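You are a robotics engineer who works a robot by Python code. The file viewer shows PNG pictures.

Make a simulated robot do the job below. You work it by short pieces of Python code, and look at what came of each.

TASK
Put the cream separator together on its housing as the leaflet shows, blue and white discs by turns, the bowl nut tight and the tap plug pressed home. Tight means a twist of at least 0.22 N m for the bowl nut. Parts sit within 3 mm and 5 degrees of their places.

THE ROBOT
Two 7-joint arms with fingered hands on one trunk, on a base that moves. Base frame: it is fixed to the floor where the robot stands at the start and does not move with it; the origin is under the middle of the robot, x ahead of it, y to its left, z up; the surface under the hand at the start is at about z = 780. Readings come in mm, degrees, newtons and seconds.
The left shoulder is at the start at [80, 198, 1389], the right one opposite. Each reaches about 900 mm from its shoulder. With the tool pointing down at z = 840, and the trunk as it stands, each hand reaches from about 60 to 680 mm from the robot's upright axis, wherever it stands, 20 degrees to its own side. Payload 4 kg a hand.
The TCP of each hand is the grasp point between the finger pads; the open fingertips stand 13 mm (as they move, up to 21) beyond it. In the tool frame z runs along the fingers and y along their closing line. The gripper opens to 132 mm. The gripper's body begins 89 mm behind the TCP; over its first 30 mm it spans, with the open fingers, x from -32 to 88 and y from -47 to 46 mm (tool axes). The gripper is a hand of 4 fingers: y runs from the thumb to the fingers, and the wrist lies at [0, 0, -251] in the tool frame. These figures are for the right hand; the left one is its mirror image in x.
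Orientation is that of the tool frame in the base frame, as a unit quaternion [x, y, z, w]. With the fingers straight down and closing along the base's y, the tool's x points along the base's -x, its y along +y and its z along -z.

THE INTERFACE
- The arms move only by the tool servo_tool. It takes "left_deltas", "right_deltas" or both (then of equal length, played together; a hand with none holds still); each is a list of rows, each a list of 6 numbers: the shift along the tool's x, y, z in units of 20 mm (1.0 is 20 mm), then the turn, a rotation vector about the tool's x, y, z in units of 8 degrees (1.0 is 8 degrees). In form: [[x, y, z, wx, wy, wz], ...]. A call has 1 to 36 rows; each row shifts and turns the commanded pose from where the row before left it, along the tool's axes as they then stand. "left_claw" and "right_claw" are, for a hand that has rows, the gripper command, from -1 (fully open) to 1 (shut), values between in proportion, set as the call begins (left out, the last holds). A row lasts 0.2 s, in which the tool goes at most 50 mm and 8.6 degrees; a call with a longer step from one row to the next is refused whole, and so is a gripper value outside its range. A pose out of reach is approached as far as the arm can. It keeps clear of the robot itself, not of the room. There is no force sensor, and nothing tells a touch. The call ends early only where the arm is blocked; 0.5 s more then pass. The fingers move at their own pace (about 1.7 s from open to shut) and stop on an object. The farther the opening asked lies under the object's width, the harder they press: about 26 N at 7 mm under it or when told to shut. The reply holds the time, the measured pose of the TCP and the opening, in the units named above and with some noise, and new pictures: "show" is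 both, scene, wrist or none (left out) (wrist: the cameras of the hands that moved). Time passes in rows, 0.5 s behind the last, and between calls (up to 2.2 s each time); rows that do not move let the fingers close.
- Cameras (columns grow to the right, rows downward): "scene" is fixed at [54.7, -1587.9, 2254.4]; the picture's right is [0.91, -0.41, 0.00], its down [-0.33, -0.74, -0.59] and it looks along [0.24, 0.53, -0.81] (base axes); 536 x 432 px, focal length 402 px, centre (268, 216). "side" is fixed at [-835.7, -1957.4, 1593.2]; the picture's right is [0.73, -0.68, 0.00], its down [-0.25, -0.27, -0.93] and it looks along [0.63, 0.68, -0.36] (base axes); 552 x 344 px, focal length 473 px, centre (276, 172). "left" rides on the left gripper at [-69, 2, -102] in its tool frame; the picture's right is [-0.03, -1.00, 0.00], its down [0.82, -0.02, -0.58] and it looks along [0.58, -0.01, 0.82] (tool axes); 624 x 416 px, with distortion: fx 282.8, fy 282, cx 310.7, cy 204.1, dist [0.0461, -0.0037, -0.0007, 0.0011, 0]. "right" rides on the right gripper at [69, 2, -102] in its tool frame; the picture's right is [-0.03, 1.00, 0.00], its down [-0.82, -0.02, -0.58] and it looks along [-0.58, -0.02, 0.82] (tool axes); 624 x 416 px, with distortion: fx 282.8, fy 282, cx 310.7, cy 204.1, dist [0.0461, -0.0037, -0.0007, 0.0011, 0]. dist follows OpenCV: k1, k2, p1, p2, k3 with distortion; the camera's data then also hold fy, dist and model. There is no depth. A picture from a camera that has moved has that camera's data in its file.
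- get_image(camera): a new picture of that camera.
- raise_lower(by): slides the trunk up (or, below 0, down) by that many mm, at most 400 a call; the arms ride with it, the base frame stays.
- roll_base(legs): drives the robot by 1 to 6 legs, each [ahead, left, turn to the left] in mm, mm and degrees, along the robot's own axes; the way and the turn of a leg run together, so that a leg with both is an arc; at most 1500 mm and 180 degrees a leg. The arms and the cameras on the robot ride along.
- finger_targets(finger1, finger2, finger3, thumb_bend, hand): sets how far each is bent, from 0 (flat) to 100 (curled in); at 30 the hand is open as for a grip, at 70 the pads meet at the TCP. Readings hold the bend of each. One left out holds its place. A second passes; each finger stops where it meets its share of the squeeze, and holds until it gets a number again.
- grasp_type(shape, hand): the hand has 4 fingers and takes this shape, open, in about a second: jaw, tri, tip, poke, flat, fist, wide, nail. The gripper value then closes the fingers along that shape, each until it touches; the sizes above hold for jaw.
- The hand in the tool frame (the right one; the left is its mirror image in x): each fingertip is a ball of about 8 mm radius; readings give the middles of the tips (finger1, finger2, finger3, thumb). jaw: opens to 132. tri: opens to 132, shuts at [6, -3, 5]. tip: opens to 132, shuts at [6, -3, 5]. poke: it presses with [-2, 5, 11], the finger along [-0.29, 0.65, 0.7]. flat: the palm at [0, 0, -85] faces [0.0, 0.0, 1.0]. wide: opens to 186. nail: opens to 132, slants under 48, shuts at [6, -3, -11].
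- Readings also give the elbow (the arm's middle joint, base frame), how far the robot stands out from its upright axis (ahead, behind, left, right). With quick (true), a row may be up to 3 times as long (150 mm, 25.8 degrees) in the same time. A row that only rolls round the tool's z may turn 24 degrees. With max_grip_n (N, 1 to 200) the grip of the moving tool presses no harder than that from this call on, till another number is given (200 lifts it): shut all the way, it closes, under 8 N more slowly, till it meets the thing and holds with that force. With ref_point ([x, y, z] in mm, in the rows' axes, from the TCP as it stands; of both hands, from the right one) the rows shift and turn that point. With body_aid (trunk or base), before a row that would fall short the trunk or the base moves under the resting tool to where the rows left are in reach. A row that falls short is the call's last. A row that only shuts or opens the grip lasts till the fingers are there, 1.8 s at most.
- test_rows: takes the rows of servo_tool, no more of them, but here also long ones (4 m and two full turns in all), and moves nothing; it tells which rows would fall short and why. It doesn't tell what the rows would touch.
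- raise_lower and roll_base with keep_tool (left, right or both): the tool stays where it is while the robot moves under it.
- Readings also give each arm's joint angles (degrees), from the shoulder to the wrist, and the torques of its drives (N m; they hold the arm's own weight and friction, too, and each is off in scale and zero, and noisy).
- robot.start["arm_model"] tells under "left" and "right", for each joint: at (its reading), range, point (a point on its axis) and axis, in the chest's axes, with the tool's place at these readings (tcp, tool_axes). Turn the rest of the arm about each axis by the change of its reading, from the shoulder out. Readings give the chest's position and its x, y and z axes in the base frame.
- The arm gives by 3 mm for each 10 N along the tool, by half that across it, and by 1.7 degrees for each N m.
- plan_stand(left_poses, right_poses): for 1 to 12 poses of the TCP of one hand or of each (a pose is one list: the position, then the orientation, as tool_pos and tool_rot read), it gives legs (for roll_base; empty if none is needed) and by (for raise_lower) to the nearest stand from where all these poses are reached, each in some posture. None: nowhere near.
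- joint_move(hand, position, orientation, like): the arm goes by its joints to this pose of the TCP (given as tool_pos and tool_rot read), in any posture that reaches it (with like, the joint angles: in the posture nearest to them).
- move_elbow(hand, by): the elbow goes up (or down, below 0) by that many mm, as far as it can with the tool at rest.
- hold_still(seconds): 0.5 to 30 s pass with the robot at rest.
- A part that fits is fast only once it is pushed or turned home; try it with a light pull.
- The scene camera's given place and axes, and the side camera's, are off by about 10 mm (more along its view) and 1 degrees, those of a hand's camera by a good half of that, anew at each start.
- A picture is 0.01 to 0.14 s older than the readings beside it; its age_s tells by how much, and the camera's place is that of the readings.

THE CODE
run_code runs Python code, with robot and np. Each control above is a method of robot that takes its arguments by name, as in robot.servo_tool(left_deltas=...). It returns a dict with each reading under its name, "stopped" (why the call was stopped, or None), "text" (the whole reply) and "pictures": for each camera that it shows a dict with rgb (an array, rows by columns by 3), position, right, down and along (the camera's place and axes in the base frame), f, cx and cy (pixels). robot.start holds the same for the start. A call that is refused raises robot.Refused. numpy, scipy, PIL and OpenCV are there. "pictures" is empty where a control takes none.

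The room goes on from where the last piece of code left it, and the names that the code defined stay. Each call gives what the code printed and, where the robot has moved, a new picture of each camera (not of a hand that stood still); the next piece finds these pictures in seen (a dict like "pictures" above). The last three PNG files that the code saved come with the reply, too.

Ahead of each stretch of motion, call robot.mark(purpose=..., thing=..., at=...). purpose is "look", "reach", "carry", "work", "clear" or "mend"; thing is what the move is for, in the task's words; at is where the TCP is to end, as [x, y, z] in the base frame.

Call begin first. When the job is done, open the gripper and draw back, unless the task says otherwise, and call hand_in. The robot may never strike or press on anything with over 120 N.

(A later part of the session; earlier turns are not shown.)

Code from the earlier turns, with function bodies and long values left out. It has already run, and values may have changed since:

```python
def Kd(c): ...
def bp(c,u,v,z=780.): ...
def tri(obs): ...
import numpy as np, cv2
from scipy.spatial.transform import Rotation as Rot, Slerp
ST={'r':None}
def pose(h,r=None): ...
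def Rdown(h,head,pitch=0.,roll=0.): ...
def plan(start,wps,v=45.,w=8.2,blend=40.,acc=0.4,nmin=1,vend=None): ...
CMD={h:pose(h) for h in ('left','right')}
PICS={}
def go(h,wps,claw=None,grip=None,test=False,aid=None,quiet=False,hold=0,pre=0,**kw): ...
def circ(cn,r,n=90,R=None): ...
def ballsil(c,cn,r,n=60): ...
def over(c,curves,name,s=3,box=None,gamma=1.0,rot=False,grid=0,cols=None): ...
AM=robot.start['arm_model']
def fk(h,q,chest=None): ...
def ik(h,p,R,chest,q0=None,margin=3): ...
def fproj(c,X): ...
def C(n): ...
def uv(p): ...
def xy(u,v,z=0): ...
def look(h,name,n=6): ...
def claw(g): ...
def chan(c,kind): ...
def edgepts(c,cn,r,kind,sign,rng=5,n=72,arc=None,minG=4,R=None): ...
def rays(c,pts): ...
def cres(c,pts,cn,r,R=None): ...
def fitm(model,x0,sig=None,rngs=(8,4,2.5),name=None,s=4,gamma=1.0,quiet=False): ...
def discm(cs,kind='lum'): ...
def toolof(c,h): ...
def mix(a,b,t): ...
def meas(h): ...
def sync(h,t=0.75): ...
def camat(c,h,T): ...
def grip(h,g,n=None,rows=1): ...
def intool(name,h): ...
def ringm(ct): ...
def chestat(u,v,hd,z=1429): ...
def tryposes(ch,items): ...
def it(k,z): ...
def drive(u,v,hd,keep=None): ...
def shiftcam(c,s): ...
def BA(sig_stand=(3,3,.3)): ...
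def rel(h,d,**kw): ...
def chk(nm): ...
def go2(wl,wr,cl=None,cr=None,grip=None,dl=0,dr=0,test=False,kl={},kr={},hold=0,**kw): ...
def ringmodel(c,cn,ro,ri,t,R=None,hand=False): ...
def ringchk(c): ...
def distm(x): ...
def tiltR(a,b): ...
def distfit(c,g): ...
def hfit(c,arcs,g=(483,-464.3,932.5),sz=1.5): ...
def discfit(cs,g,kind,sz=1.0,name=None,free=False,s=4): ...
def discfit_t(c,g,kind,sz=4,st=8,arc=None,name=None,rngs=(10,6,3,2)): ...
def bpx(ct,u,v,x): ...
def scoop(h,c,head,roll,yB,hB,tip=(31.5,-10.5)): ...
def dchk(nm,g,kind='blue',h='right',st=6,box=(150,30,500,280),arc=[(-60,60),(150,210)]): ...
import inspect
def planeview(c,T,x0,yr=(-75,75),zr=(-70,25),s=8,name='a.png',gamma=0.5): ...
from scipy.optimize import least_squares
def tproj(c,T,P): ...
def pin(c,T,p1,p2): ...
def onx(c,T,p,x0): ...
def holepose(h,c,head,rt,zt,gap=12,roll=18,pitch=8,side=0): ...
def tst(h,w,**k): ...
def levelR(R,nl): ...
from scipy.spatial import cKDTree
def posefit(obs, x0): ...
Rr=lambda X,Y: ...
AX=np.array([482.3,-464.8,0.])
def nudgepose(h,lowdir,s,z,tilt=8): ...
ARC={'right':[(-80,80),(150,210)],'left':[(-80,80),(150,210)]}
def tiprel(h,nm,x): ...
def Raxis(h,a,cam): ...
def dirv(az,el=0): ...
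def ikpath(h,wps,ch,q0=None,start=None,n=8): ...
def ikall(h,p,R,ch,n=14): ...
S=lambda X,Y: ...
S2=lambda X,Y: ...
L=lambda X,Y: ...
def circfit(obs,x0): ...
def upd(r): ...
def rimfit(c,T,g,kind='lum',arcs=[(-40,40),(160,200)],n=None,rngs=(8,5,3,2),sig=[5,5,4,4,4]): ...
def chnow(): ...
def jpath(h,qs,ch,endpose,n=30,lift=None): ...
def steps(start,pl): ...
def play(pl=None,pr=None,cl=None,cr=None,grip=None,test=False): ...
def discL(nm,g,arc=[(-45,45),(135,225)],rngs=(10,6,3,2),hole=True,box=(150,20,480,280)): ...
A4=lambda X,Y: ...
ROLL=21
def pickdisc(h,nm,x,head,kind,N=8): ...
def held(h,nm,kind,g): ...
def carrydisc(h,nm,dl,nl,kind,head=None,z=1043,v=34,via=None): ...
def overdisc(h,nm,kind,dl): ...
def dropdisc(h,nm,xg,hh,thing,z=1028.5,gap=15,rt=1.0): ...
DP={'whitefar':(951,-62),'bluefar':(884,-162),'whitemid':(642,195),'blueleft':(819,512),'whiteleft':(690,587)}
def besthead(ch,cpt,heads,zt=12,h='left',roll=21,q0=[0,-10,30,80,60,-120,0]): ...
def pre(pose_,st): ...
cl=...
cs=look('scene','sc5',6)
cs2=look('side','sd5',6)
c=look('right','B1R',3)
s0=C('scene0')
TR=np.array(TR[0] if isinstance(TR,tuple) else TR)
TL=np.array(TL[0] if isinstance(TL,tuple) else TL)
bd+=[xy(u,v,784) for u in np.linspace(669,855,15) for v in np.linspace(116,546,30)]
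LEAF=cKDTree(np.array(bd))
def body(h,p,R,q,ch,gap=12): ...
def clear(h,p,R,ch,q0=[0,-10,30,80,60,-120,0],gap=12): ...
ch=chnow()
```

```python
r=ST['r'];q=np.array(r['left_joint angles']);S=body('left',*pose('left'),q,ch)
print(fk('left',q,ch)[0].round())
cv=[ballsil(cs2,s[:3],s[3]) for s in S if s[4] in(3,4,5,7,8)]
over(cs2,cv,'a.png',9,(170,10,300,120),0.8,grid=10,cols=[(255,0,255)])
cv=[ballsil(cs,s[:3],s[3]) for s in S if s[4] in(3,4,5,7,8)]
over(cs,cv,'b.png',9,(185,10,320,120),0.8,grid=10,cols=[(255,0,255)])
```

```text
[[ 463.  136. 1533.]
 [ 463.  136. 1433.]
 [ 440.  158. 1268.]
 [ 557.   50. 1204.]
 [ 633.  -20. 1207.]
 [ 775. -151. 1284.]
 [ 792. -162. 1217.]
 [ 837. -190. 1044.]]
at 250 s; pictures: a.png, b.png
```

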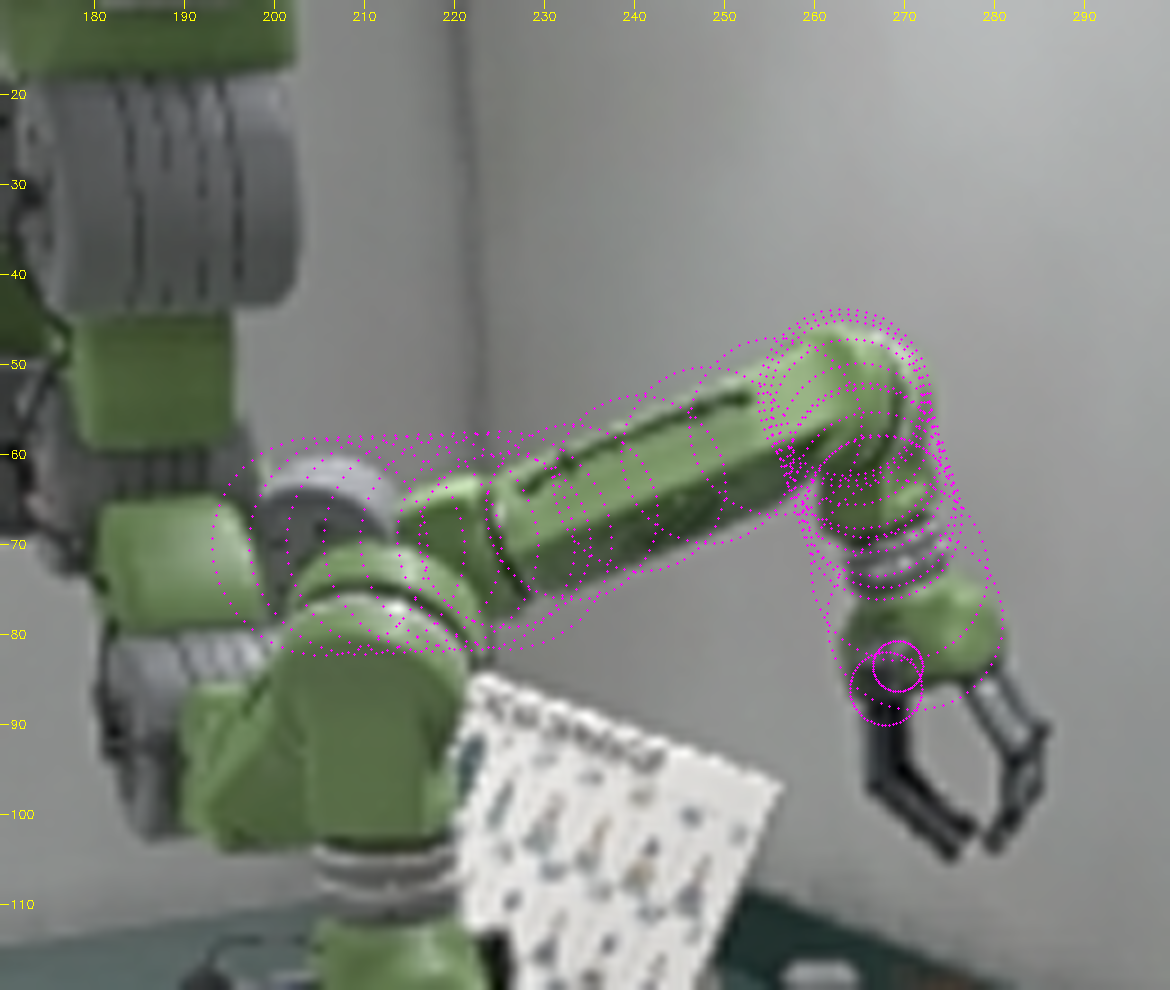

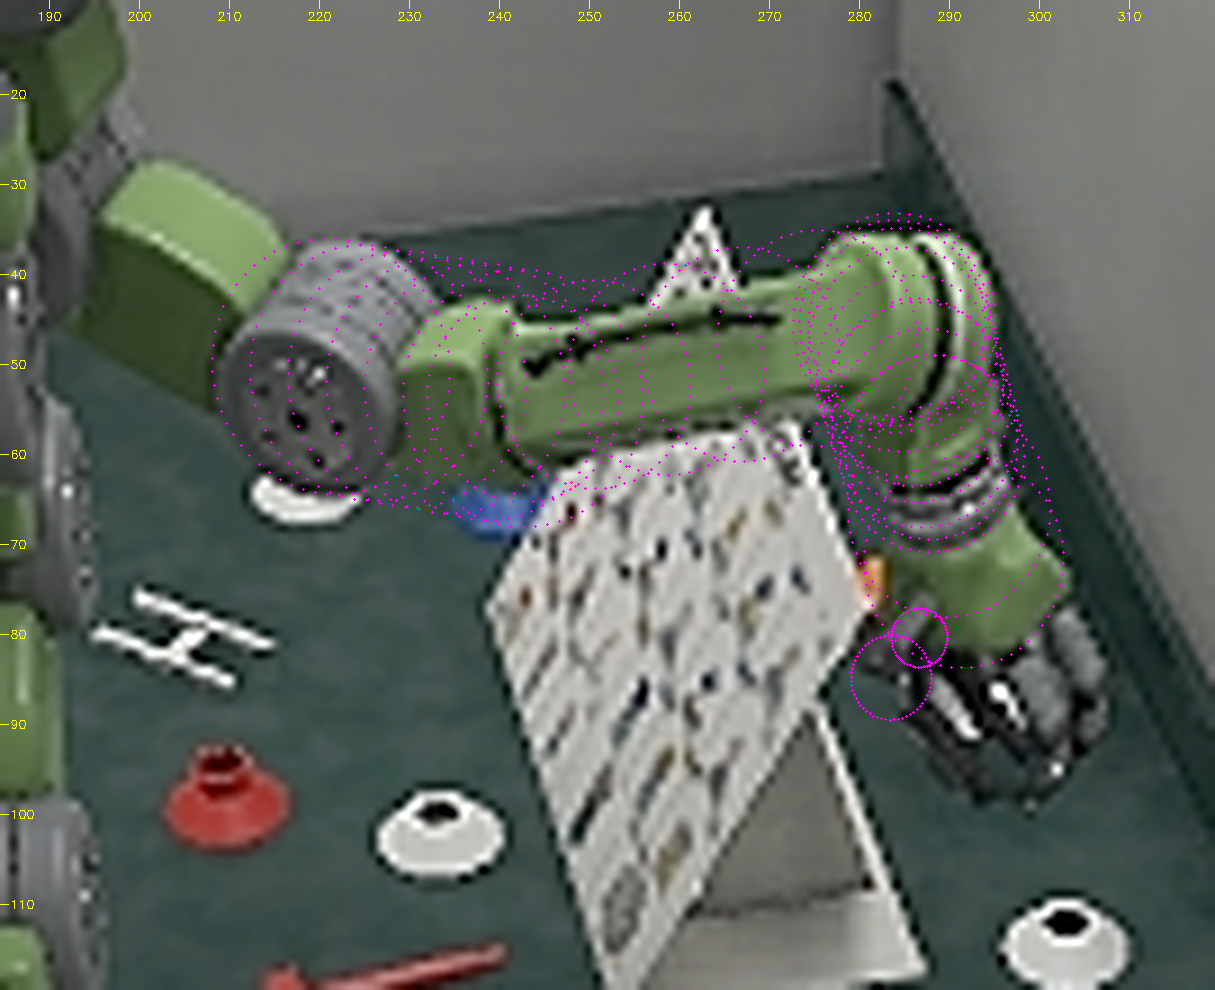

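```python
def body(h,p,R,q,ch,gap=12):
    sg=1 if h=='right' else -1
    S=[];pts=fk(h,q,ch)[0];pts=pts+(p-pts[-1])
    for i,j,rr in((2,3,62),(3,4,54),(4,5,43),(5,6,42)):
        for t in np.linspace(0,1,8): S.append(list(pts[i]*(1-t)+pts[j]*t)+[rr,i])
    loc=[(0,0,z,rr) for z,rr in((-215,40),(-185,40),(-150,48),(-120,50))]+[(sg*72,0,-104,20),(sg*45,0,-108,14)]
    g=gap/2+8
    for xx in(-18,18):
        for s in(-1,1): loc+=[(xx,s*g,5,9),(xx,s*(g*0.75+19),-15,11),(xx,s*(g*0.6+34),-45,14),(xx,s*36,-75,14)]
    L_=np.array(loc,float);W=p+R.apply(L_[:,:3])
    return np.vstack([np.array(S),np.c_[W,L_[:,3],np.where(L_[:,2]<-130,7,np.where(L_[:,2]<-90,8,9))]])
def clr(h,p,R,ch,q0=[0,10,10,60,50,-100,0],gap=12):
    q,ep,er=ik(h,p,R,ch,q0);S=body(h,p,R,q,ch,gap)
    d=LEAF.query(S[:,:3])[0]-S[:,3]
    return (d.min() if ep+3*er<1.5 else -100-ep),int(S[d.argmin(),4]),q
HOOD=np.array([1002,133,850.]);FLT=np.array([1010,298,797.])
for st in [(300,55,-15),(330,55,-20),(330,40,-35),(330,-60,-30),(330,-150,-20),(340,-200,-10),(330,-100,10),(330,40,25)]:
    chh=chestat(*st,z=1428);s=str(st)
    for h in ('left','right'):
        o=[(clr(h,*holepose(h,list(DP['whitefar'])+[780],hd,5,12,roll=21),chh),hd) for hd in range(-120,181,30)]
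        b=max(o,key=lambda a:a[0][0]);s+=' | %s wf %.0f(%d) hd%d j4 %d'%(h[0],b[0][0],b[0][1],b[1],b[0][2][3])
    b=clr('left',HOOD,Rdown('left',80),chh,gap=50);s+=' | hood %.0f(%d) j4 %d'%(b[0],b[1],b[2][3])
    b=clr('left',FLT,Rdown('left',80),chh,gap=80);s+=' | float %.0f(%d) j4 %d'%(b[0],b[1],b[2][3])
    print(s)
```

```text
(300, 55, -15) | l wf -3(4) hd120 j4 33 | r wf -156(4) hd-60 j4 18 | hood 47(4) j4 34 | float -120(4) j4 18
(330, 55, -20) | l wf 7(4) hd150 j4 36 | r wf -149(4) hd-60 j4 18 | hood 28(4) j4 50 | float -106(4) j4 18
(330, 40, -35) | l wf 48(3) hd-120 j4 19 | r wf -186(4) hd-90 j4 18 | hood 22(4) j4 55 | float -106(9) j4 18
(330, -60, -30) | l wf 28(4) hd180 j4 40 | r wf -207(4) hd-90 j4 18 | hood 40(4) j4 43 | float -134(4) j4 18
(330, -150, -20) | l wf 47(9) hd180 j4 29 | r wf -223(4) hd-90 j4 18 | hood -108(4) j4 18 | float -166(4) j4 18
(340, -200, -10) | l wf 48(9) hd150 j4 38 | r wf -220(4) hd-90 j4 18 | hood -122(4) j4 18 | float -185(4) j4 18
(330, -100, 10) | l wf -13(4) hd90 j4 32 | r wf -133(4) hd-60 j4 18 | hood -128(4) j4 18 | float -173(4) j4 18
(330, 40, 25) | l wf -131(4) hd60 j4 18 | r wf 66(4) hd0 j4 41 | hood -138(4) j4 18 | float -164(4) j4 18
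at 250 s; pictures: none, as the robot has not moved
```

```python
def robotpts(x,y,hd,loc):
    return Rot.from_euler('z',hd,degrees=True).apply(np.array(loc,float))+[x,y,0]
def boxpts(x0,x1,w,z):
    return [[x,y,z] for x in np.linspace(x0,x1,10) for y in(-w,w)]+[[x,y,z] for x in(x0,x1) for y in np.linspace(-w,w,20)]
st_=ST['r']['robot x, y, heading']
cv=[robotpts(*st_,boxpts(-190,-90,115,780)),robotpts(*st_,boxpts(-190,-90,115,300)),robotpts(*st_,boxpts(-220,220,220,250)),np.array([xy(366,v,780) for v in range(-600,500,20)])]
over(cs2,cv,'a.png',5,(100,100,280,330),0.6,grid=10)
st2=[129.1,-606.8,18.6]
cv=[robotpts(*st2,boxpts(-190,-90,115,780)),robotpts(*st2,boxpts(-190,-90,115,300)),robotpts(*st2,boxpts(-220,220,220,250))]
over(C('sd4'),cv,'b.png',5,(130,130,320,344),0.6,grid=10)
over(C('sc4'),cv,'c.png',6,(110,180,270,380),0.6,grid=10)
```

```text
at 250 s; pictures: a.png, b.png, c.png
```

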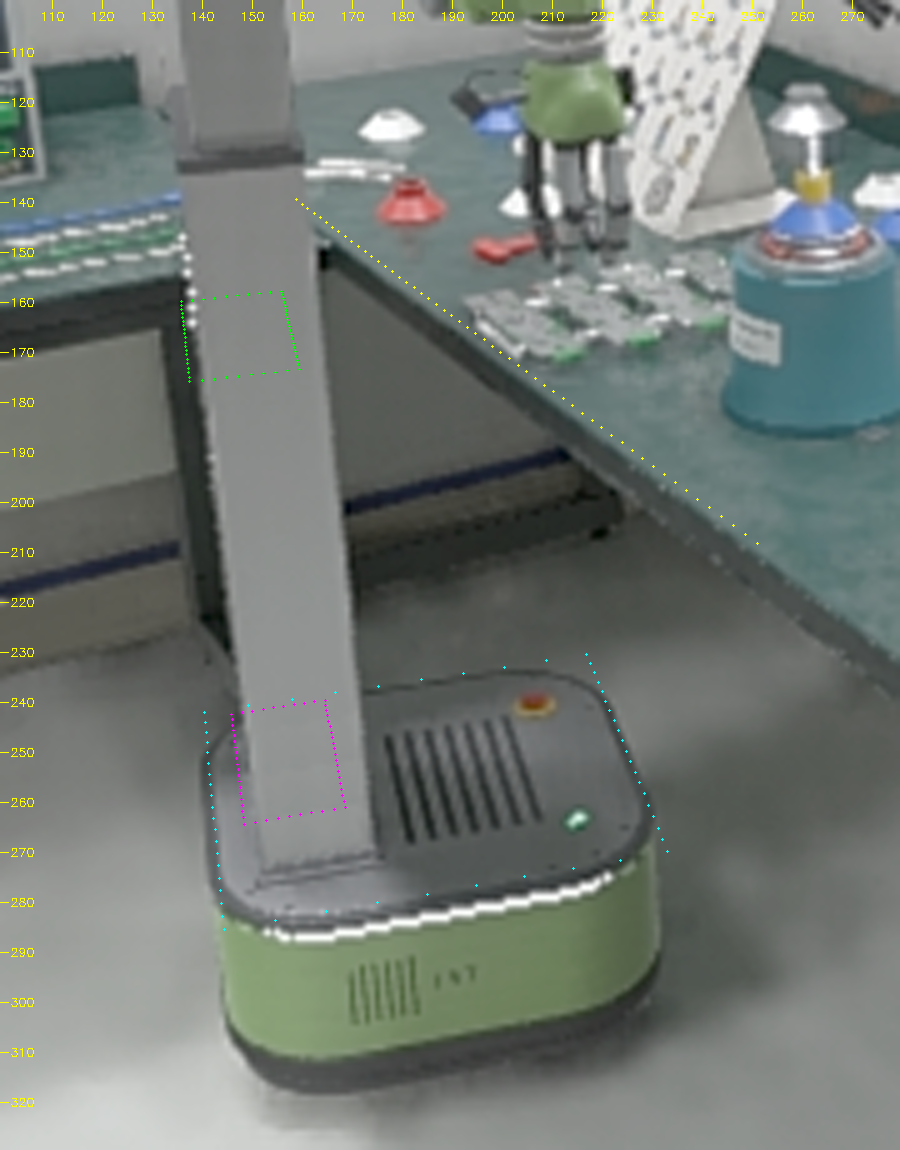

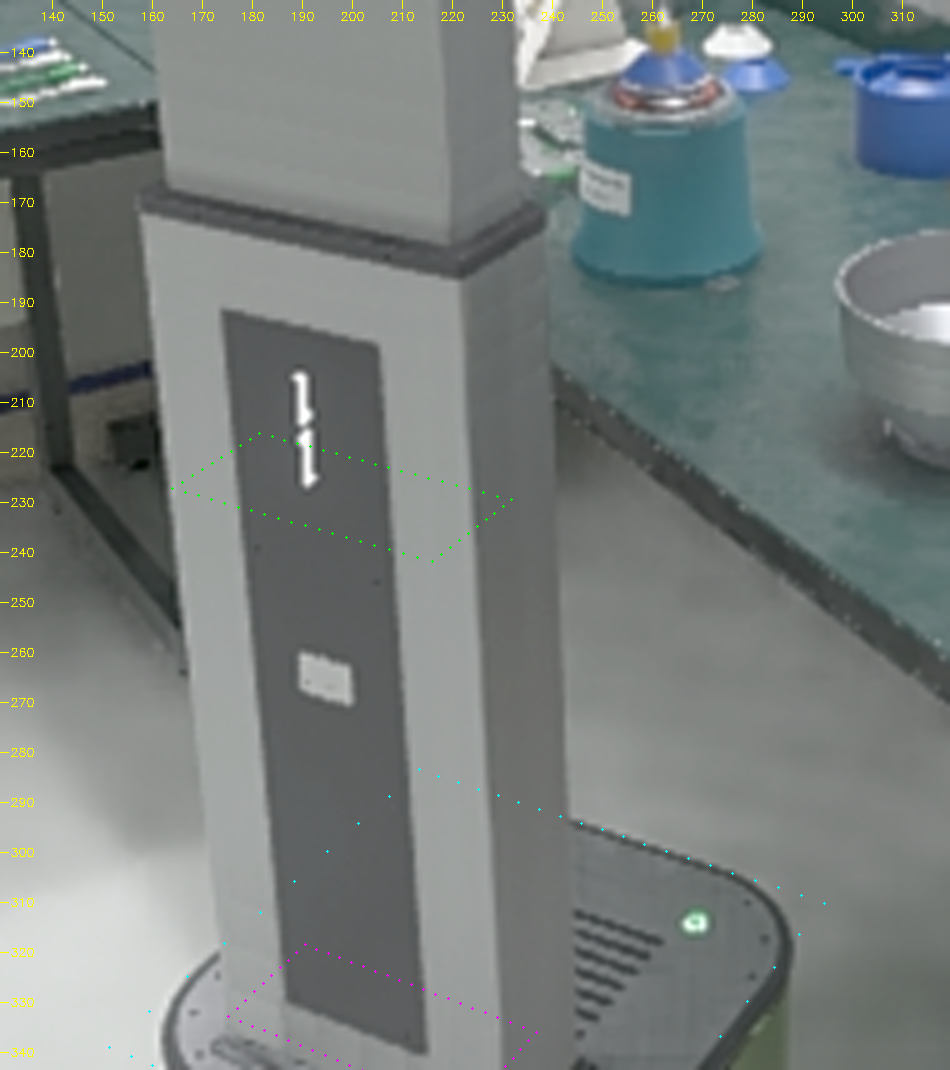

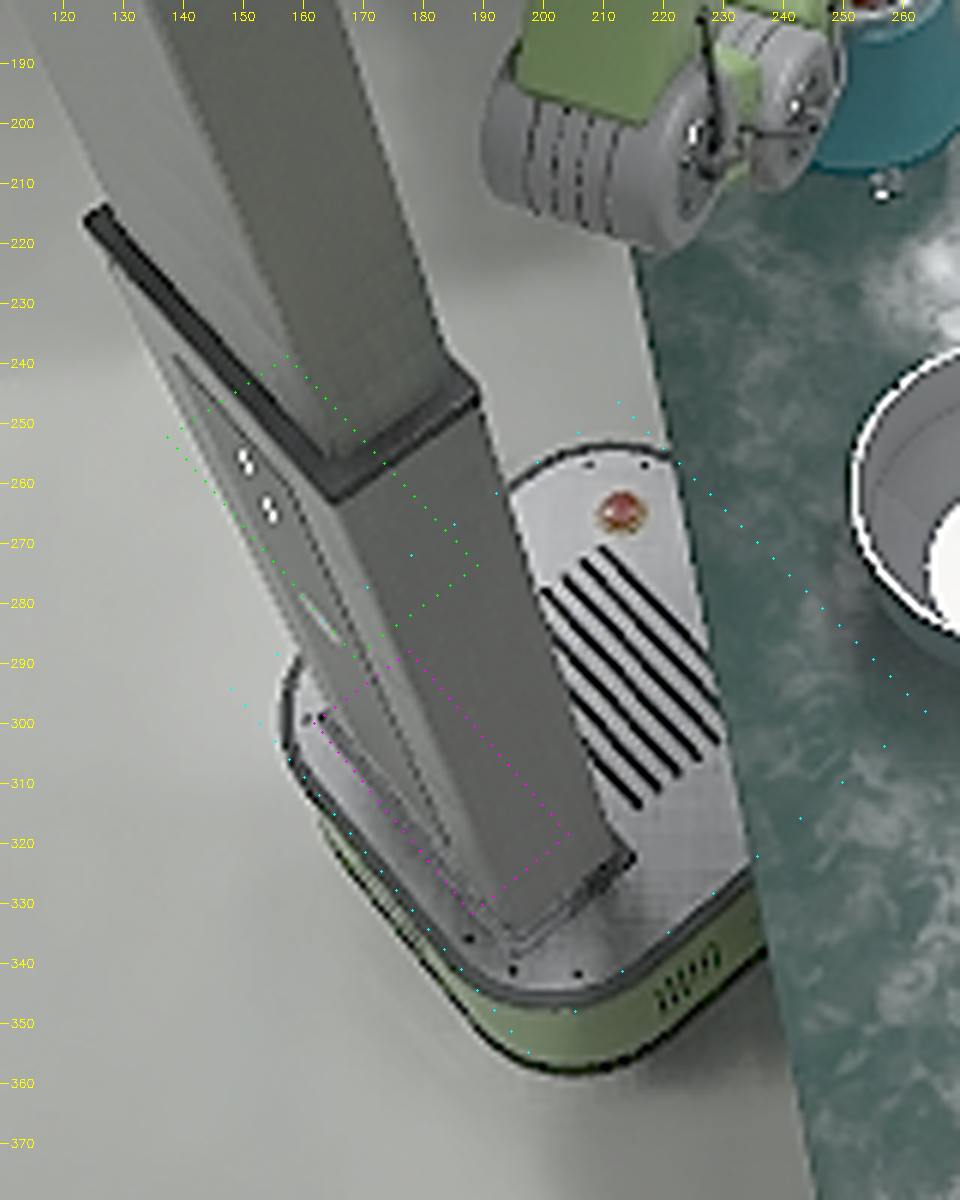

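```python
print('edge',[uv(bp(c,*px,780)).round() for px in((620,113),(500,124),(300,146),(20,172))])
RED=np.array([533,279,808.])
def best(h,ch,poses,q0=[0,10,10,60,50,-100,0],gap=12):
    o=[(clr(h,p,R,ch,q0,gap),k) for k,(p,R) in poses];b=max(o,key=lambda a:min(a[0][0],45)+0.3*min(a[0][2][3],45))
    return '%.0f(%d) %s j1 %d j4 %d'%(b[0][0],b[0][1],b[1],b[0][2][0],b[0][2][3])
for st in [(365,75,-15),(365,20,-15),(365,-40,-15),(350,0,-22),(405,100,0),(405,0,0),(405,-60,0)]:
    chh=chestat(*st,z=1428);print(st)
    for k in ('whitefar','bluefar','blueleft','whiteleft'):
        print('   ',k,best('left',chh,[(hd,holepose('left',list(DP[k])+[780],hd,5,12,roll=21)) for hd in range(0,211,30)]))
    print('    hood',best('left',chh,[(hd,(HOOD,Rdown('left',hd))) for hd in (80,)],gap=50),' float',best('left',chh,[((hd,pt),(FLT,Rdown('left',hd,pt))) for hd,pt in ((80,0),(80,15),(-100,15),(-100,25))],gap=80))
    print('    housing disc',best('left',chh,[(hd,holepose('left',AX+[0,0,1043],hd,8,13,roll=22)) for hd in (0,30)],q0=[-60,0,40,60,50,-120,0]),' vertical',best('left',chh,[(z,(AX+[0,0,z],Rdown('left',0))) for z in (1115,)],q0=[-60,0,40,60,50,-120,0]))
```

```text
edge [array([ 356., -136.,  780.]), array([ 353., -267.,  780.]), array([ 356., -513.,  780.]), array([ 360., -885.,  780.])]
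(365, 75, -15)
    whitefar 0(4) 150 j1 -9 j4 38
    bluefar 56(4) 90 j1 -23 j4 59
    blueleft 60(8) 60 j1 86 j4 57
    whiteleft 133(8) 120 j1 100 j4 65
    hood 20(4) 80 j1 24 j4 58  float 4(4) (80, 0) j1 43 j4 36
    housing disc 316(2) 0 j1 -70 j4 48  vertical 363(2) 1115 j1 -68 j4 23
(365, 20, -15)
    whitefar 22(4) 180 j1 -1 j4 28
    bluefar 64(4) 90 j1 -17 j4 66
    blueleft 46(7) 150 j1 77 j4 55
    whiteleft 133(8) 120 j1 101 j4 52
    hood 24(4) 80 j1 30 j4 54  float -1(4) (80, 15) j1 42 j4 35
    housing disc 306(2) 0 j1 -70 j4 59  vertical 337(2) 1115 j1 -67 j4 24
(365, -40, -15)
    whitefar 20(4) 180 j1 5 j4 35
    bluefar 47(4) 60 j1 -3 j4 76
    blueleft 46(7) 150 j1 80 j4 37
    whiteleft 132(8) 150 j1 97 j4 31
    hood 30(4) 80 j1 37 j4 48  float -106(4) (80, 15) j1 48 j4 18
    housing disc 301(2) 0 j1 -69 j4 70  vertical 330(2) 1115 j1 -66 j4 24
(350, 0, -22)
    whitefar 16(4) 180 j1 9 j4 35
    bluefar 70(4) 90 j1 -5 j4 71
    blueleft 46(7) 150 j1 86 j4 46
    whiteleft 146(9) 180 j1 100 j4 38
    hood 27(4) 80 j1 41 j4 51  float 12(4) (80, 15) j1 53 j4 26
    housing disc 299(2) 0 j1 -63 j4 67  vertical 328(2) 1115 j1 -60 j4 24
(405, 100, 0)
    whitefar -17(4) 120 j1 -29 j4 43
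    bluefar 52(4) 90 j1 -42 j4 47
    blueleft 58(9) 0 j1 65 j4 47
    whiteleft 148(9) 30 j1 87 j4 54
    hood 22(4) 80 j1 2 j4 55  float -4(4) (80, 0) j1 22 j4 43
    housing disc 339(2) 0 j1 -85 j4 36  vertical -109(2) 1115 j1 -83 j4 18
(405, 0, 0)
    whitefar 38(4) 180 j1 -16 j4 20
    bluefar 64(4) 90 j1 -32 j4 64
    blueleft 46(7) 150 j1 60 j4 53
    whiteleft 133(8) 120 j1 85 j4 53
    hood 26(4) 80 j1 14 j4 53  float 2(4) (80, 15) j1 26 j4 33
    housing disc 311(2) 0 j1 -84 j4 58  vertical 345(2) 1115 j1 -81 j4 24
(405, -60, 0)
    whitefar 25(4) 180 j1 -9 j4 30
    bluefar 47(4) 60 j1 -19 j4 74
    blueleft 46(7) 150 j1 64 j4 38
    whiteleft 132(8) 150 j1 81 j4 33
    hood 32(4) 80 j1 21 j4 47  float -107(4) (80, 15) j1 32 j4 18
    housing disc 305(2) 0 j1 -83 j4 71  vertical 337(2) 1115 j1 -80 j4 24
at 250 s; pictures: none, as the robot has not moved
```

```python
def ik4(h,p,R,ch,j4,q0):
    m=AM[h];lo=np.array(m['range'])[:,0]+2;hi=np.array(m['range'])[:,1]-2;Rm0=R.as_matrix()
    q0=np.clip(np.array(q0,float),lo+.1,hi-.1)
    def f(q):
        pts,Rm=fk(h,q,ch);return np.concatenate([pts[-1]-p,200*cv2.Rodrigues(Rm@Rm0.T)[0].ravel(),[0.1*(q[3]-j4)],0.002*(q-q0)])
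    s=least_squares(f,q0,bounds=(lo,hi),max_nfev=60);e=f(s.x);return s.x,np.linalg.norm(e[:3]),np.degrees(np.linalg.norm(e[3:6])/200)
def clr4(h,p,R,ch,j4=15,q0=[0,10,45,15,50,-100,0],gap=12):
    q,ep,er=ik4(h,p,R,ch,j4,q0);S=body(h,p,R,q,ch,gap);d=LEAF.query(S[:,:3])[0]-S[:,3]
    return '%.0f(%d) e%.0f %s'%(d.min(),S[d.argmin(),4],ep+3*er,q.round().astype(int).tolist())
for chh in (chnow(),chestat(350,70,-15,z=1428)):
    print(chh)
    for hd in (0,30,60,90,120): print('  wf',hd,clr4('left',*holepose('left',list(DP['whitefar'])+[780],hd,5,12,roll=21),chh))
    print('  hood',clr4('left',HOOD,Rdown('left',80),chh,gap=50))
    for hd,pt in((80,0),(80,12),(60,12)): print('  float',hd,pt,clr4('left',FLT,Rdown('left',hd,pt),chh,gap=80))
```

```text
(array([ 307.6,   -8.5, 1432.7]), -25.9)
  wf 0 -5(4) e0 [11, 27, 22, 15, 40, -63, -72]
  wf 30 -20(4) e0 [8, 14, 36, 17, 26, -54, -36]
  wf 60 -23(4) e0 [3, 11, 41, 15, 7, -52, 9]
  wf 90 -20(4) e0 [-1, 17, 33, 16, -4, -62, 53]
  wf 120 5(4) e0 [-4, 34, 13, 15, -5, -72, 91]
  hood 61(4) e0 [26, 38, 18, 15, 24, -84, 15]
  float 80 0 12(4) e38 [42, 55, -12, 19, 18, -65, -9]
  float 80 12 11(4) e25 [38, 54, -12, 19, 3, -62, 2]
  float 60 12 7(4) e14 [39, 53, -12, 19, 5, -59, -21]
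(array([ 356.93,    1.93, 1428.  ]), -26.0)
  wf 0 -10(4) e0 [8, 7, 45, 15, 39, -65, -67]
  wf 30 -21(4) e0 [5, -3, 55, 15, 24, -54, -31]
  wf 60 -25(4) e0 [-1, -5, 57, 15, 6, -54, 15]
  wf 90 -23(4) e0 [-6, 1, 51, 15, -4, -65, 58]
  wf 120 -4(4) e0 [-8, 14, 37, 15, -2, -79, 95]
  hood 51(4) e0 [25, 13, 47, 15, 27, -90, 18]
  float 80 0 23(9) e0 [43, 44, 3, 15, 20, -74, -7]
  float 80 12 12(4) e0 [38, 30, 20, 15, 7, -72, 4]
  float 60 12 1(4) e0 [39, 22, 30, 15, 9, -69, -19]
at 250 s; pictures: none, as the robot has not moved
```

```python
def clr5(h,p,R,ch,gap=12):
    o=[]
    for q0,j4 in(([0,10,10,60,30,-90,0],70),([0,10,45,15,30,-90,0],15)):
        if j4==70: q,ep,er=ik(h,p,R,ch,q0)
        else: q,ep,er=ik4(h,p,R,ch,j4,q0)
        S=body(h,p,R,q,ch,gap);d=LEAF.query(S[:,:3])[0]-S[:,3]
        o.append((d.min() if ep+3*er<1.5 else -100,int(S[d.argmin(),4]),q))
    return o
for st in ((355,70,-15),(345,62,-22)):
    chh=chestat(*st,z=1430);res=[]
    for roll in (10,15,21):
        for pt in (0,10,20):
            for hd in (-90,-60,-30,0,100,125,150,175):
                o=clr5('left',*holepose('left',list(DP['whitefar'])+[780],hd,5,12,roll=roll,pitch=pt),chh)
                res.append((o[0][0],o[1][0],roll,pt,hd,o[0][2][3]))
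    res.sort(key=lambda a:-a[0]);print(st)
    for a_ in res[:12]: print('  ',np.round(a_).astype(int).tolist())
```

```text
(355, 70, -15)
   [30, 40, 15, 10, -90, 28]
   [29, 36, 10, 10, 175, 23]
   [25, 35, 21, 0, -30, 28]
   [21, 32, 21, 10, -60, 30]
   [20, 34, 10, 0, -90, 33]
   [19, 33, 10, 0, -60, 34]
   [15, 24, 21, 10, 150, 29]
   [15, 27, 10, 10, 150, 31]
   [14, 24, 10, 20, 100, 29]
   [14, 30, 15, 0, -30, 35]
   [12, 23, 15, 10, 150, 31]
   [11, 26, 15, 20, -90, 34]
(345, 62, -22)
   [39, 45, 10, 20, 125, 20]
   [38, 47, 15, 0, -90, 26]
   [26, 39, 15, 0, -60, 32]
   [21, 31, 15, 20, 125, 29]
   [20, 31, 15, 10, 175, 28]
   [16, 28, 21, 20, 125, 33]
   [15, 32, 15, 10, -90, 38]
   [15, 28, 10, 10, 175, 31]
   [12, 28, 21, 0, -30, 36]
   [9, 26, 21, 10, -60, 38]
   [8, 28, 10, 0, -60, 41]
   [8, 27, 10, 0, -90, 42]
at 250 s; pictures: none, as the robot has not moved
```

```python
ARC['left']=[(-80,80),(150,210)]
def hover(h,nm,g,head,kind,via,zt=31,**kw):
    p,R=holepose(h,g,head,-1.5,zt,roll=ROLL)
    w=via(p,R)+[(p+[0,0,28],R),(p,R,14)]
    t=tst(h,w+[(p-[0,0,20],R)],**kw);print(t)
    if 'every row' not in t: return
    robot.mark(purpose='reach',thing=('blue' if kind=='blue' else 'white')+' disc',at=[float(v) for v in p-[0,0,zt-12]])
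    r=go(h,w,claw=claw(12),grip=8,**kw)
    x=dchk(nm,g,kind,h=h,st=2,arc=ARC[h],box=(150,0,500,250));print(tiprel(h,nm,x));return x
g=np.array(list(DP['whitemid'])+[780.])
p,R=holepose('left',g,-25,5,12,roll=ROLL);p2,R2=holepose('left',AX+[0,0,1043],-25,8,13,roll=22)
print(tst('left',[(np.array([690,-10,1030.]),R),(p+[0,0,130],R),(p,R),(p+[0,-10,170],R),(np.array([610,-150,1060.]),R2),(p2,R2)],blend=60))
x=hover('left','wm1',g,-25,'lum',lambda p,R:[(np.array([680,-10,1030.]),R),(p+[0,-8,130],R)],blend=60)
```

```text
34 rows: left hand would fall short: row 18, 19, 20, 21, 22, 23, 24, 25, 26, 27, 28, 29, 30, 31, 32, 33, 34 (row 18: the arm would meet the robot's body; short by 11.0 mm
18 rows: left hand would fall short: row 11, 12 (row 11: the arm would meet the robot's body; short by 31.0 mm and 0.0 degrees; another posture of the arm reaches the las
at 250 s; pictures: scene, side
```

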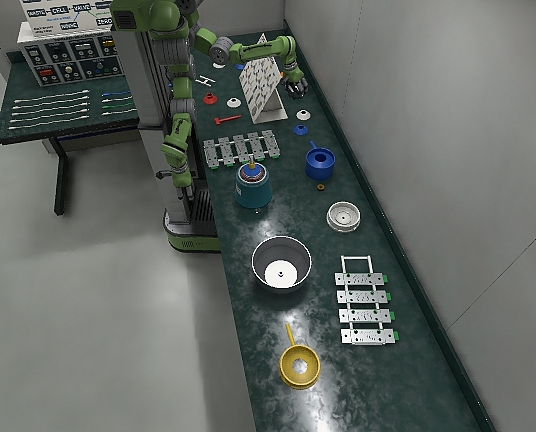

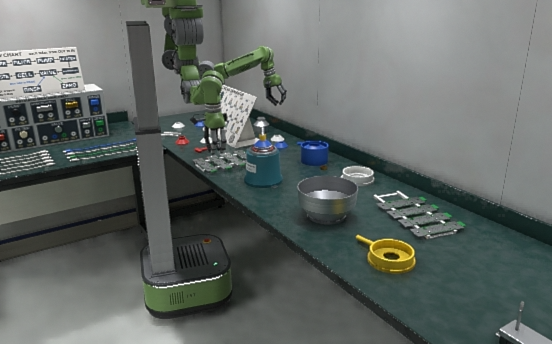

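```python
def shoulder(h):
    return fk(h,ST['r'][h+'_joint angles'],chnow())[0][1]
def polar(h,az,r,z,head,lean=0):
    s=shoulder(h);d=dirv(az)
    R=Rot.from_rotvec(np.cross([0,0,1],d)*np.radians(lean))*Rdown(h,head)
    return np.array([s[0]+r*d[0],s[1]+r*d[1],z]),R
def pathclr(h,w,extra=None,gap=12,start=None,q0=None,**kw):
    pl=plan(start or CMD[h],w,**kw);q=np.array(ST['r'][h+'_joint angles'] if q0 is None else q0,float);ch=chnow();o=[]
    for p,R in pl:
        q,ep,er=ik(h,p,R,ch,q);S=body(h,p,R,q,ch,gap)
        if extra is not None: S=np.vstack([S,np.c_[p+R.apply(extra),np.zeros(len(extra)),np.full(len(extra),10)]])
        d=LEAF.query(S[:,:3])[0]-S[:,3];o.append((d.min(),int(S[d.argmin(),4])))
    i=int(np.argmin([a[0] for a in o]));return 'leaf %.0f part %d at row %d/%d'%(o[i][0],o[i][1],i+1,len(o))
def discpts(h):
    sg=1 if h=='right' else -1
    n=np.array([-0.1*sg,0.37,-0.92]);n/=np.linalg.norm(n);a=np.cross(n,[1,0,0]);a/=np.linalg.norm(a);b=np.cross(n,a)
    return np.array([np.array([19*sg,-25.3,14.2])+38.4*(a*np.cos(t)+b*np.sin(t)) for t in np.linspace(0,6.283,17)[:-1]])
print(shoulder('left'))
g=np.array(list(DP['whiteleft'])+[780.]);HD=115
viaout=lambda p,R:[polar('left',-14,300,1055,55,14),polar('left',22,310,1035,78,12),polar('left',50,420,960,100,-5)]
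p,R=holepose('left',g,HD,5,12,roll=ROLL);p2,R2=holepose('left',AX+[0,0,1043],20,8,13,roll=22)
w=viaout(p,R)+[(p+[0,0,50],R),(p,R)]
print(tst('left',w,blend=70),pathclr('left',w,blend=70))
wb=[(p+[0,0,60],R),polar('left',50,420,970,100,-5),polar('left',22,300,1035,78,12),polar('left',-14,290,1055,55,14),polar('left',-55,420,1085,35,-5),(p2,R2)]
print(tst('left',w+wb,blend=70),pathclr('left',w+wb,discpts('left'),blend=70))
```

```text
[ 463.4   135.84 1432.9 ]
23 rows: left hand would fall short: row 7, 8 (row 7: joint 3, 6 at its end (1 is at the shoulder); short by 10.0 mm and 1.0 degrees; another posture of the arm reaches t leaf 10 part 9 at row 5/23
50 rows: left hand would fall short: row 4, 5, 6, 7, 8, 9, 10, 11, 12, 13, 14, 15, 16, 17, 18, 19, 20, 21, 22, 23, 24, 25 (row 4: joint 3, 6 at its end (1 is at the shoul leaf 12 part 9 at row 5/50
at 250 s; pictures: scene, side
```

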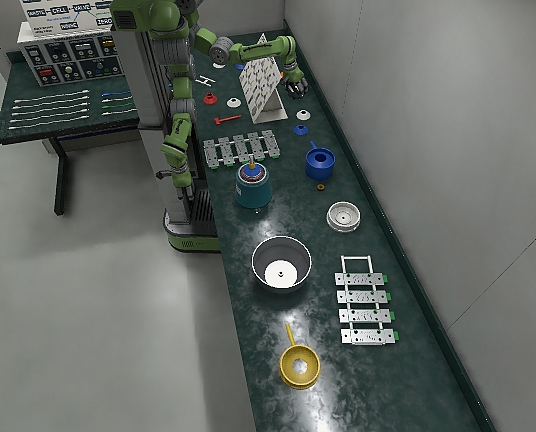

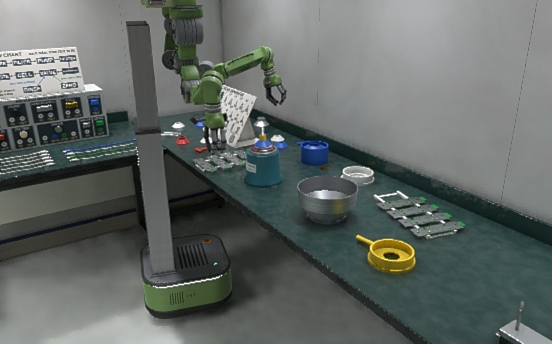

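```python
dp=discpts('left');ch=chnow()
for z in (900,950,1000,1050,1100,1130):
    row=[]
    for r_,lean in ((230,0),(260,0),(290,0),(320,-8),(350,-15),(400,-15),(450,-15)):
        w=[polar('left',-35,max(r_,330),z,45,lean),polar('left',-11,r_,z,55,lean),polar('left',15,r_,z,70,lean)]
        t=tst('left',w);ok='ok' if 'every row' in t else ('body' if 'body' in t.split(';')[0] else 'lim')
        p,R=w[1];q=ik('left',p,R,ch)[0];S=body('left',p,R,q,ch);S=np.vstack([S,np.c_[p+R.apply(dp),np.zeros(16),np.full(16,10)]])
        row.append('r%d/%d %s %.0f'%(r_,lean,ok,(LEAF.query(S[:,:3])[0]-S[:,3]).min()))
    print(z,' | '.join(row))
```

```text
900 r230/0 ok 34 | r260/0 ok 8 | r290/0 ok -8 | r320/-8 ok -9 | r350/-15 ok -9 | r400/-15 ok -43 | r450/-15 ok -25
950 r230/0 ok 59 | r260/0 ok 33 | r290/0 ok 8 | r320/-8 ok -7 | r350/-15 ok -10 | r400/-15 ok -18 | r450/-15 ok -14
1000 r230/0 body 84 | r260/0 ok 58 | r290/0 ok 32 | r320/-8 ok 11 | r350/-15 ok -10 | r400/-15 ok -5 | r450/-15 ok -3
1050 r230/0 body 109 | r260/0 body 83 | r290/0 body 57 | r320/-8 ok 36 | r350/-15 ok 12 | r400/-15 ok -1 | r450/-15 ok 3
1100 r230/0 lim 134 | r260/0 lim 109 | r290/0 lim 87 | r320/-8 body 66 | r350/-15 ok 42 | r400/-15 ok 33 | r450/-15 ok 40
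1130 r230/0 lim 151 | r260/0 lim 129 | r290/0 lim 106 | r320/-8 body 86 | r350/-15 ok 68 | r400/-15 ok 63 | r450/-15 ok 70
at 250 s; pictures: scene, side
```

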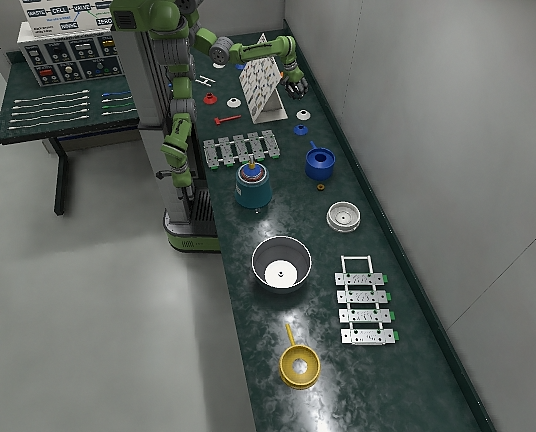

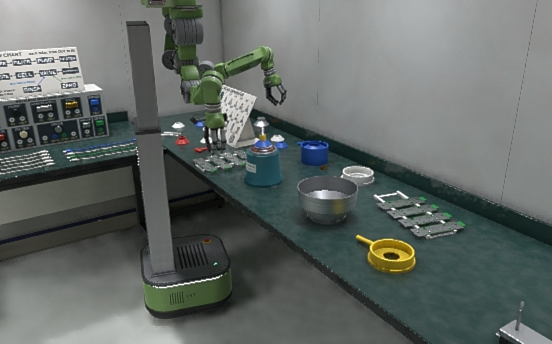

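```python
def arcp(az,r,z,dh=75): return (polar('left',az,r,z,0)[0],Rdown('left',az+dh,8,-21))
HD=135
viaout=lambda p,R:[arcp(-32,480,1120),arcp(-8,465,1135),arcp(20,465,1135),arcp(46,490,1085)]
p,R=holepose('left',g,HD,5,12,roll=ROLL);p2,R2=holepose('left',AX+[0,0,1043],0,8,13,roll=22)
w=viaout(p,R)+[(p+[0,0,50],R),(p,R)]
print(tst('left',w,blend=90),pathclr('left',w,blend=90))
wb=[(p+[0,0,60],R),arcp(48,490,1085),arcp(20,465,1135),arcp(-15,465,1135),arcp(-55,510,1100,82),(p2,R2)]
print(tst('left',w+wb,blend=90),pathclr('left',w+wb,discpts('left'),blend=90))
x=hover('left','wl1',g,HD,'lum',viaout,blend=90)
```

```text
26 rows: every row is in reach leaf 65 part 9 at row 14/26
59 rows: every row is in reach leaf 50 part 10 at row 15/59
28 rows: every row is in reach
rows 27 err [1.09 2.18 2.1 ] [-0.07 -0.11 -0.4 ]
t 255.4 stopped None base [309.3, -7.6, -25.9]
 left pos [686.3 607.8 825.2] z-axis [0.166, 0.343, -0.925] gap 11.3 bend [66.0, 66.0, 66.0, 67.0] J [91.1, -0.1, 37.0, 42.9, 18.9, -67.4, -3.7]
   tq [-0.84, 10.22, 10.95, 6.89, 0.22, 0.5, 0.08]
fit [694.96, 585.99, 781.15, 0.67, 0.3] n [35, 36] med [0.16, 0.24]
tips radial [23.87 46.23 40.83  4.98] height [43.14 47.36 36.92 32.48] TCP [686.23 607.87 825.26]
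[-2.86  4.08 32.48]
at 255 s; pictures: scene, left, side, a.png
```

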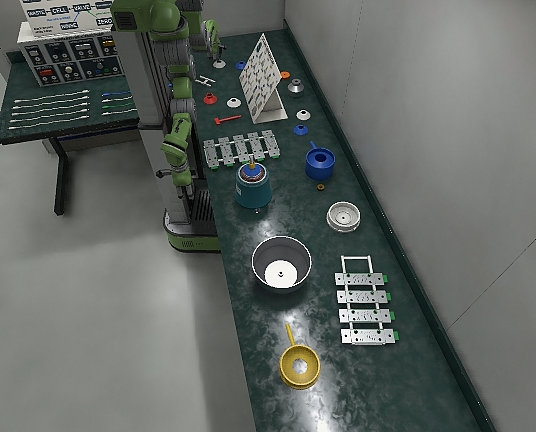

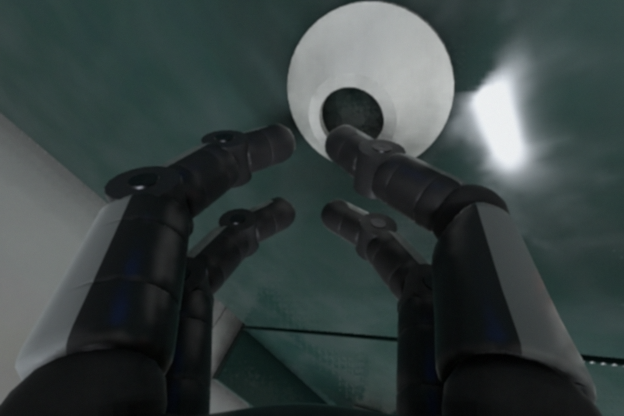

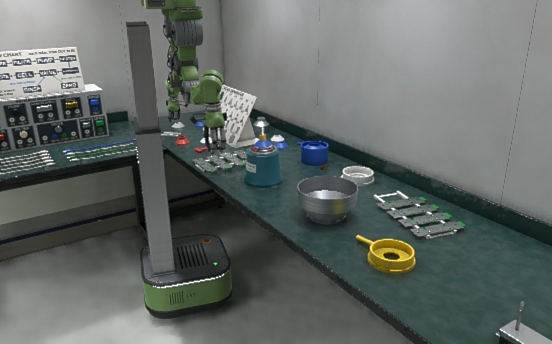

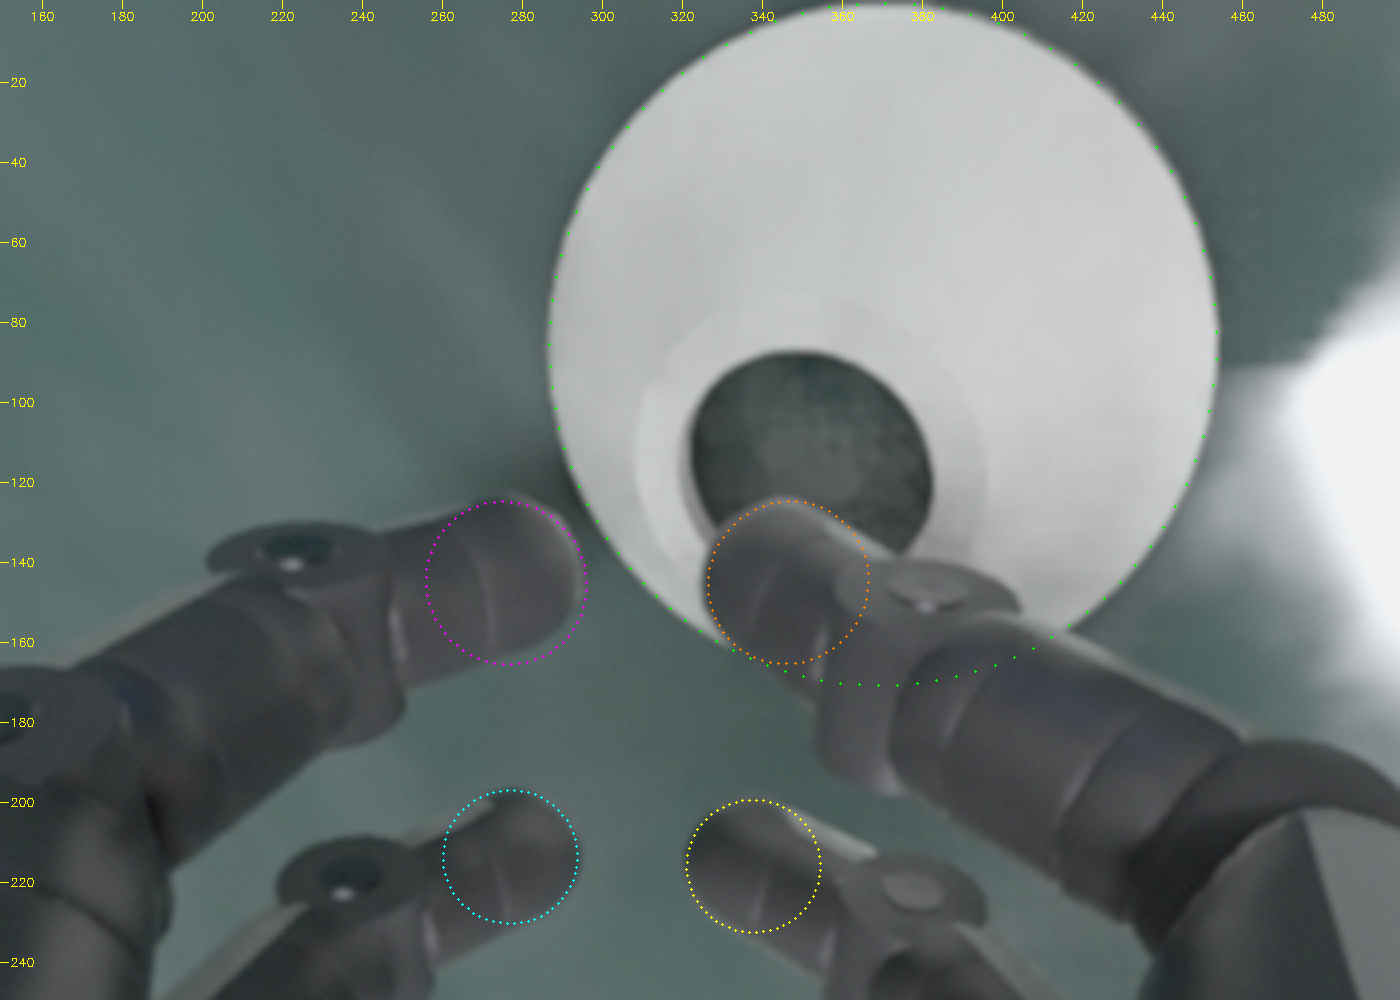

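```python
def pickdisc(h,nm,x,head,kind,N=8):
    T=toolof(PICS[nm],h);off=T[0]-CMD[h][0];cd=x[:3].copy();box=(130,0,490,250) if h=='right' else (140,0,500,250)
    w=[holepose(h,cd,head,a,b,roll=ROLL) for a,b in((0.0,24),(3.3,16),(5.3,12))]
    w=[(p-off,R,v) for (p,R),v in zip(w,(6,5,4))]
    t=tst(h,w,blend=3)
    if 'every row' not in t: print(t);return
    r=go(h,w,blend=3,quiet=True)
    c=look(h,nm+'2',2);x=discfit_t(c,cd,kind,st=2,sz=3,arc=ARC[h]);q=tiprel(h,nm+'2',x);print('thumb r,side,z',q)
    if not(2<q[0]<10 and abs(q[1])<4 and 9<q[2]<15.2):
        over(c,[circ(x[:3],38.4,90)],'a.png',4,box,0.6,grid=20);return None
    r=rel(h,[0,0,-float(np.clip(q[2]-12.4,0.05,2.5))],claw=claw(0),grip=N,v=1.5,hold=3,quiet=True)
    c=look(h,nm+'3',2);x=discfit_t(c,x[:3],kind,st=5,sz=3,arc=ARC[h]);q=tiprel(h,nm+'3',x);print('closed',q)
    if q[2]>15.2:
        over(c,[circ(x[:3],38.4,90)],'a.png',4,box,0.6,grid=20);return None
    robot.mark(purpose='carry',thing=('blue' if kind=='blue' else 'white')+' disc',at=[490,-470,1052])
    p0,R0=CMD[h];r=go(h,[(p0+[0,0,22],R0,8)],quiet=True)
    return held(h,nm+'4',kind,x[:3]+[0,0,21])
res=pickdisc('left','wl1',x,HD,'lum')
```

```text
fit [695.06, 582.55, 780.48, 0.27, 0.64] n [41, 27] med [0.2, 0.22]
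thumb r,side,z [ 8.42 -0.34 12.77]
fit [694.59, 584.95, 780.57, 0.23, 0.68] n [42, 27] med [0.24, 0.36]
closed [ 9.63  0.32 14.38]
fit [692.74, 585.94, 798.72, 6.5, 6.3] n [40, 26] med [0.17, 0.16]
in hand [-17.21 -25.98  14.35] [-0.02  0.36 -0.93] tips r [27.71 44.39 37.67  8.6 ] z [20.78 19.63 15.36 14.03] [[-18.1, 7.3, 4.8], [18.0, 6.0, 4.7], [17.4, -7.1, 4.3], [-18.4, -13.0, 4.3]]
at 260 s; pictures: scene, left, side, a.png
```

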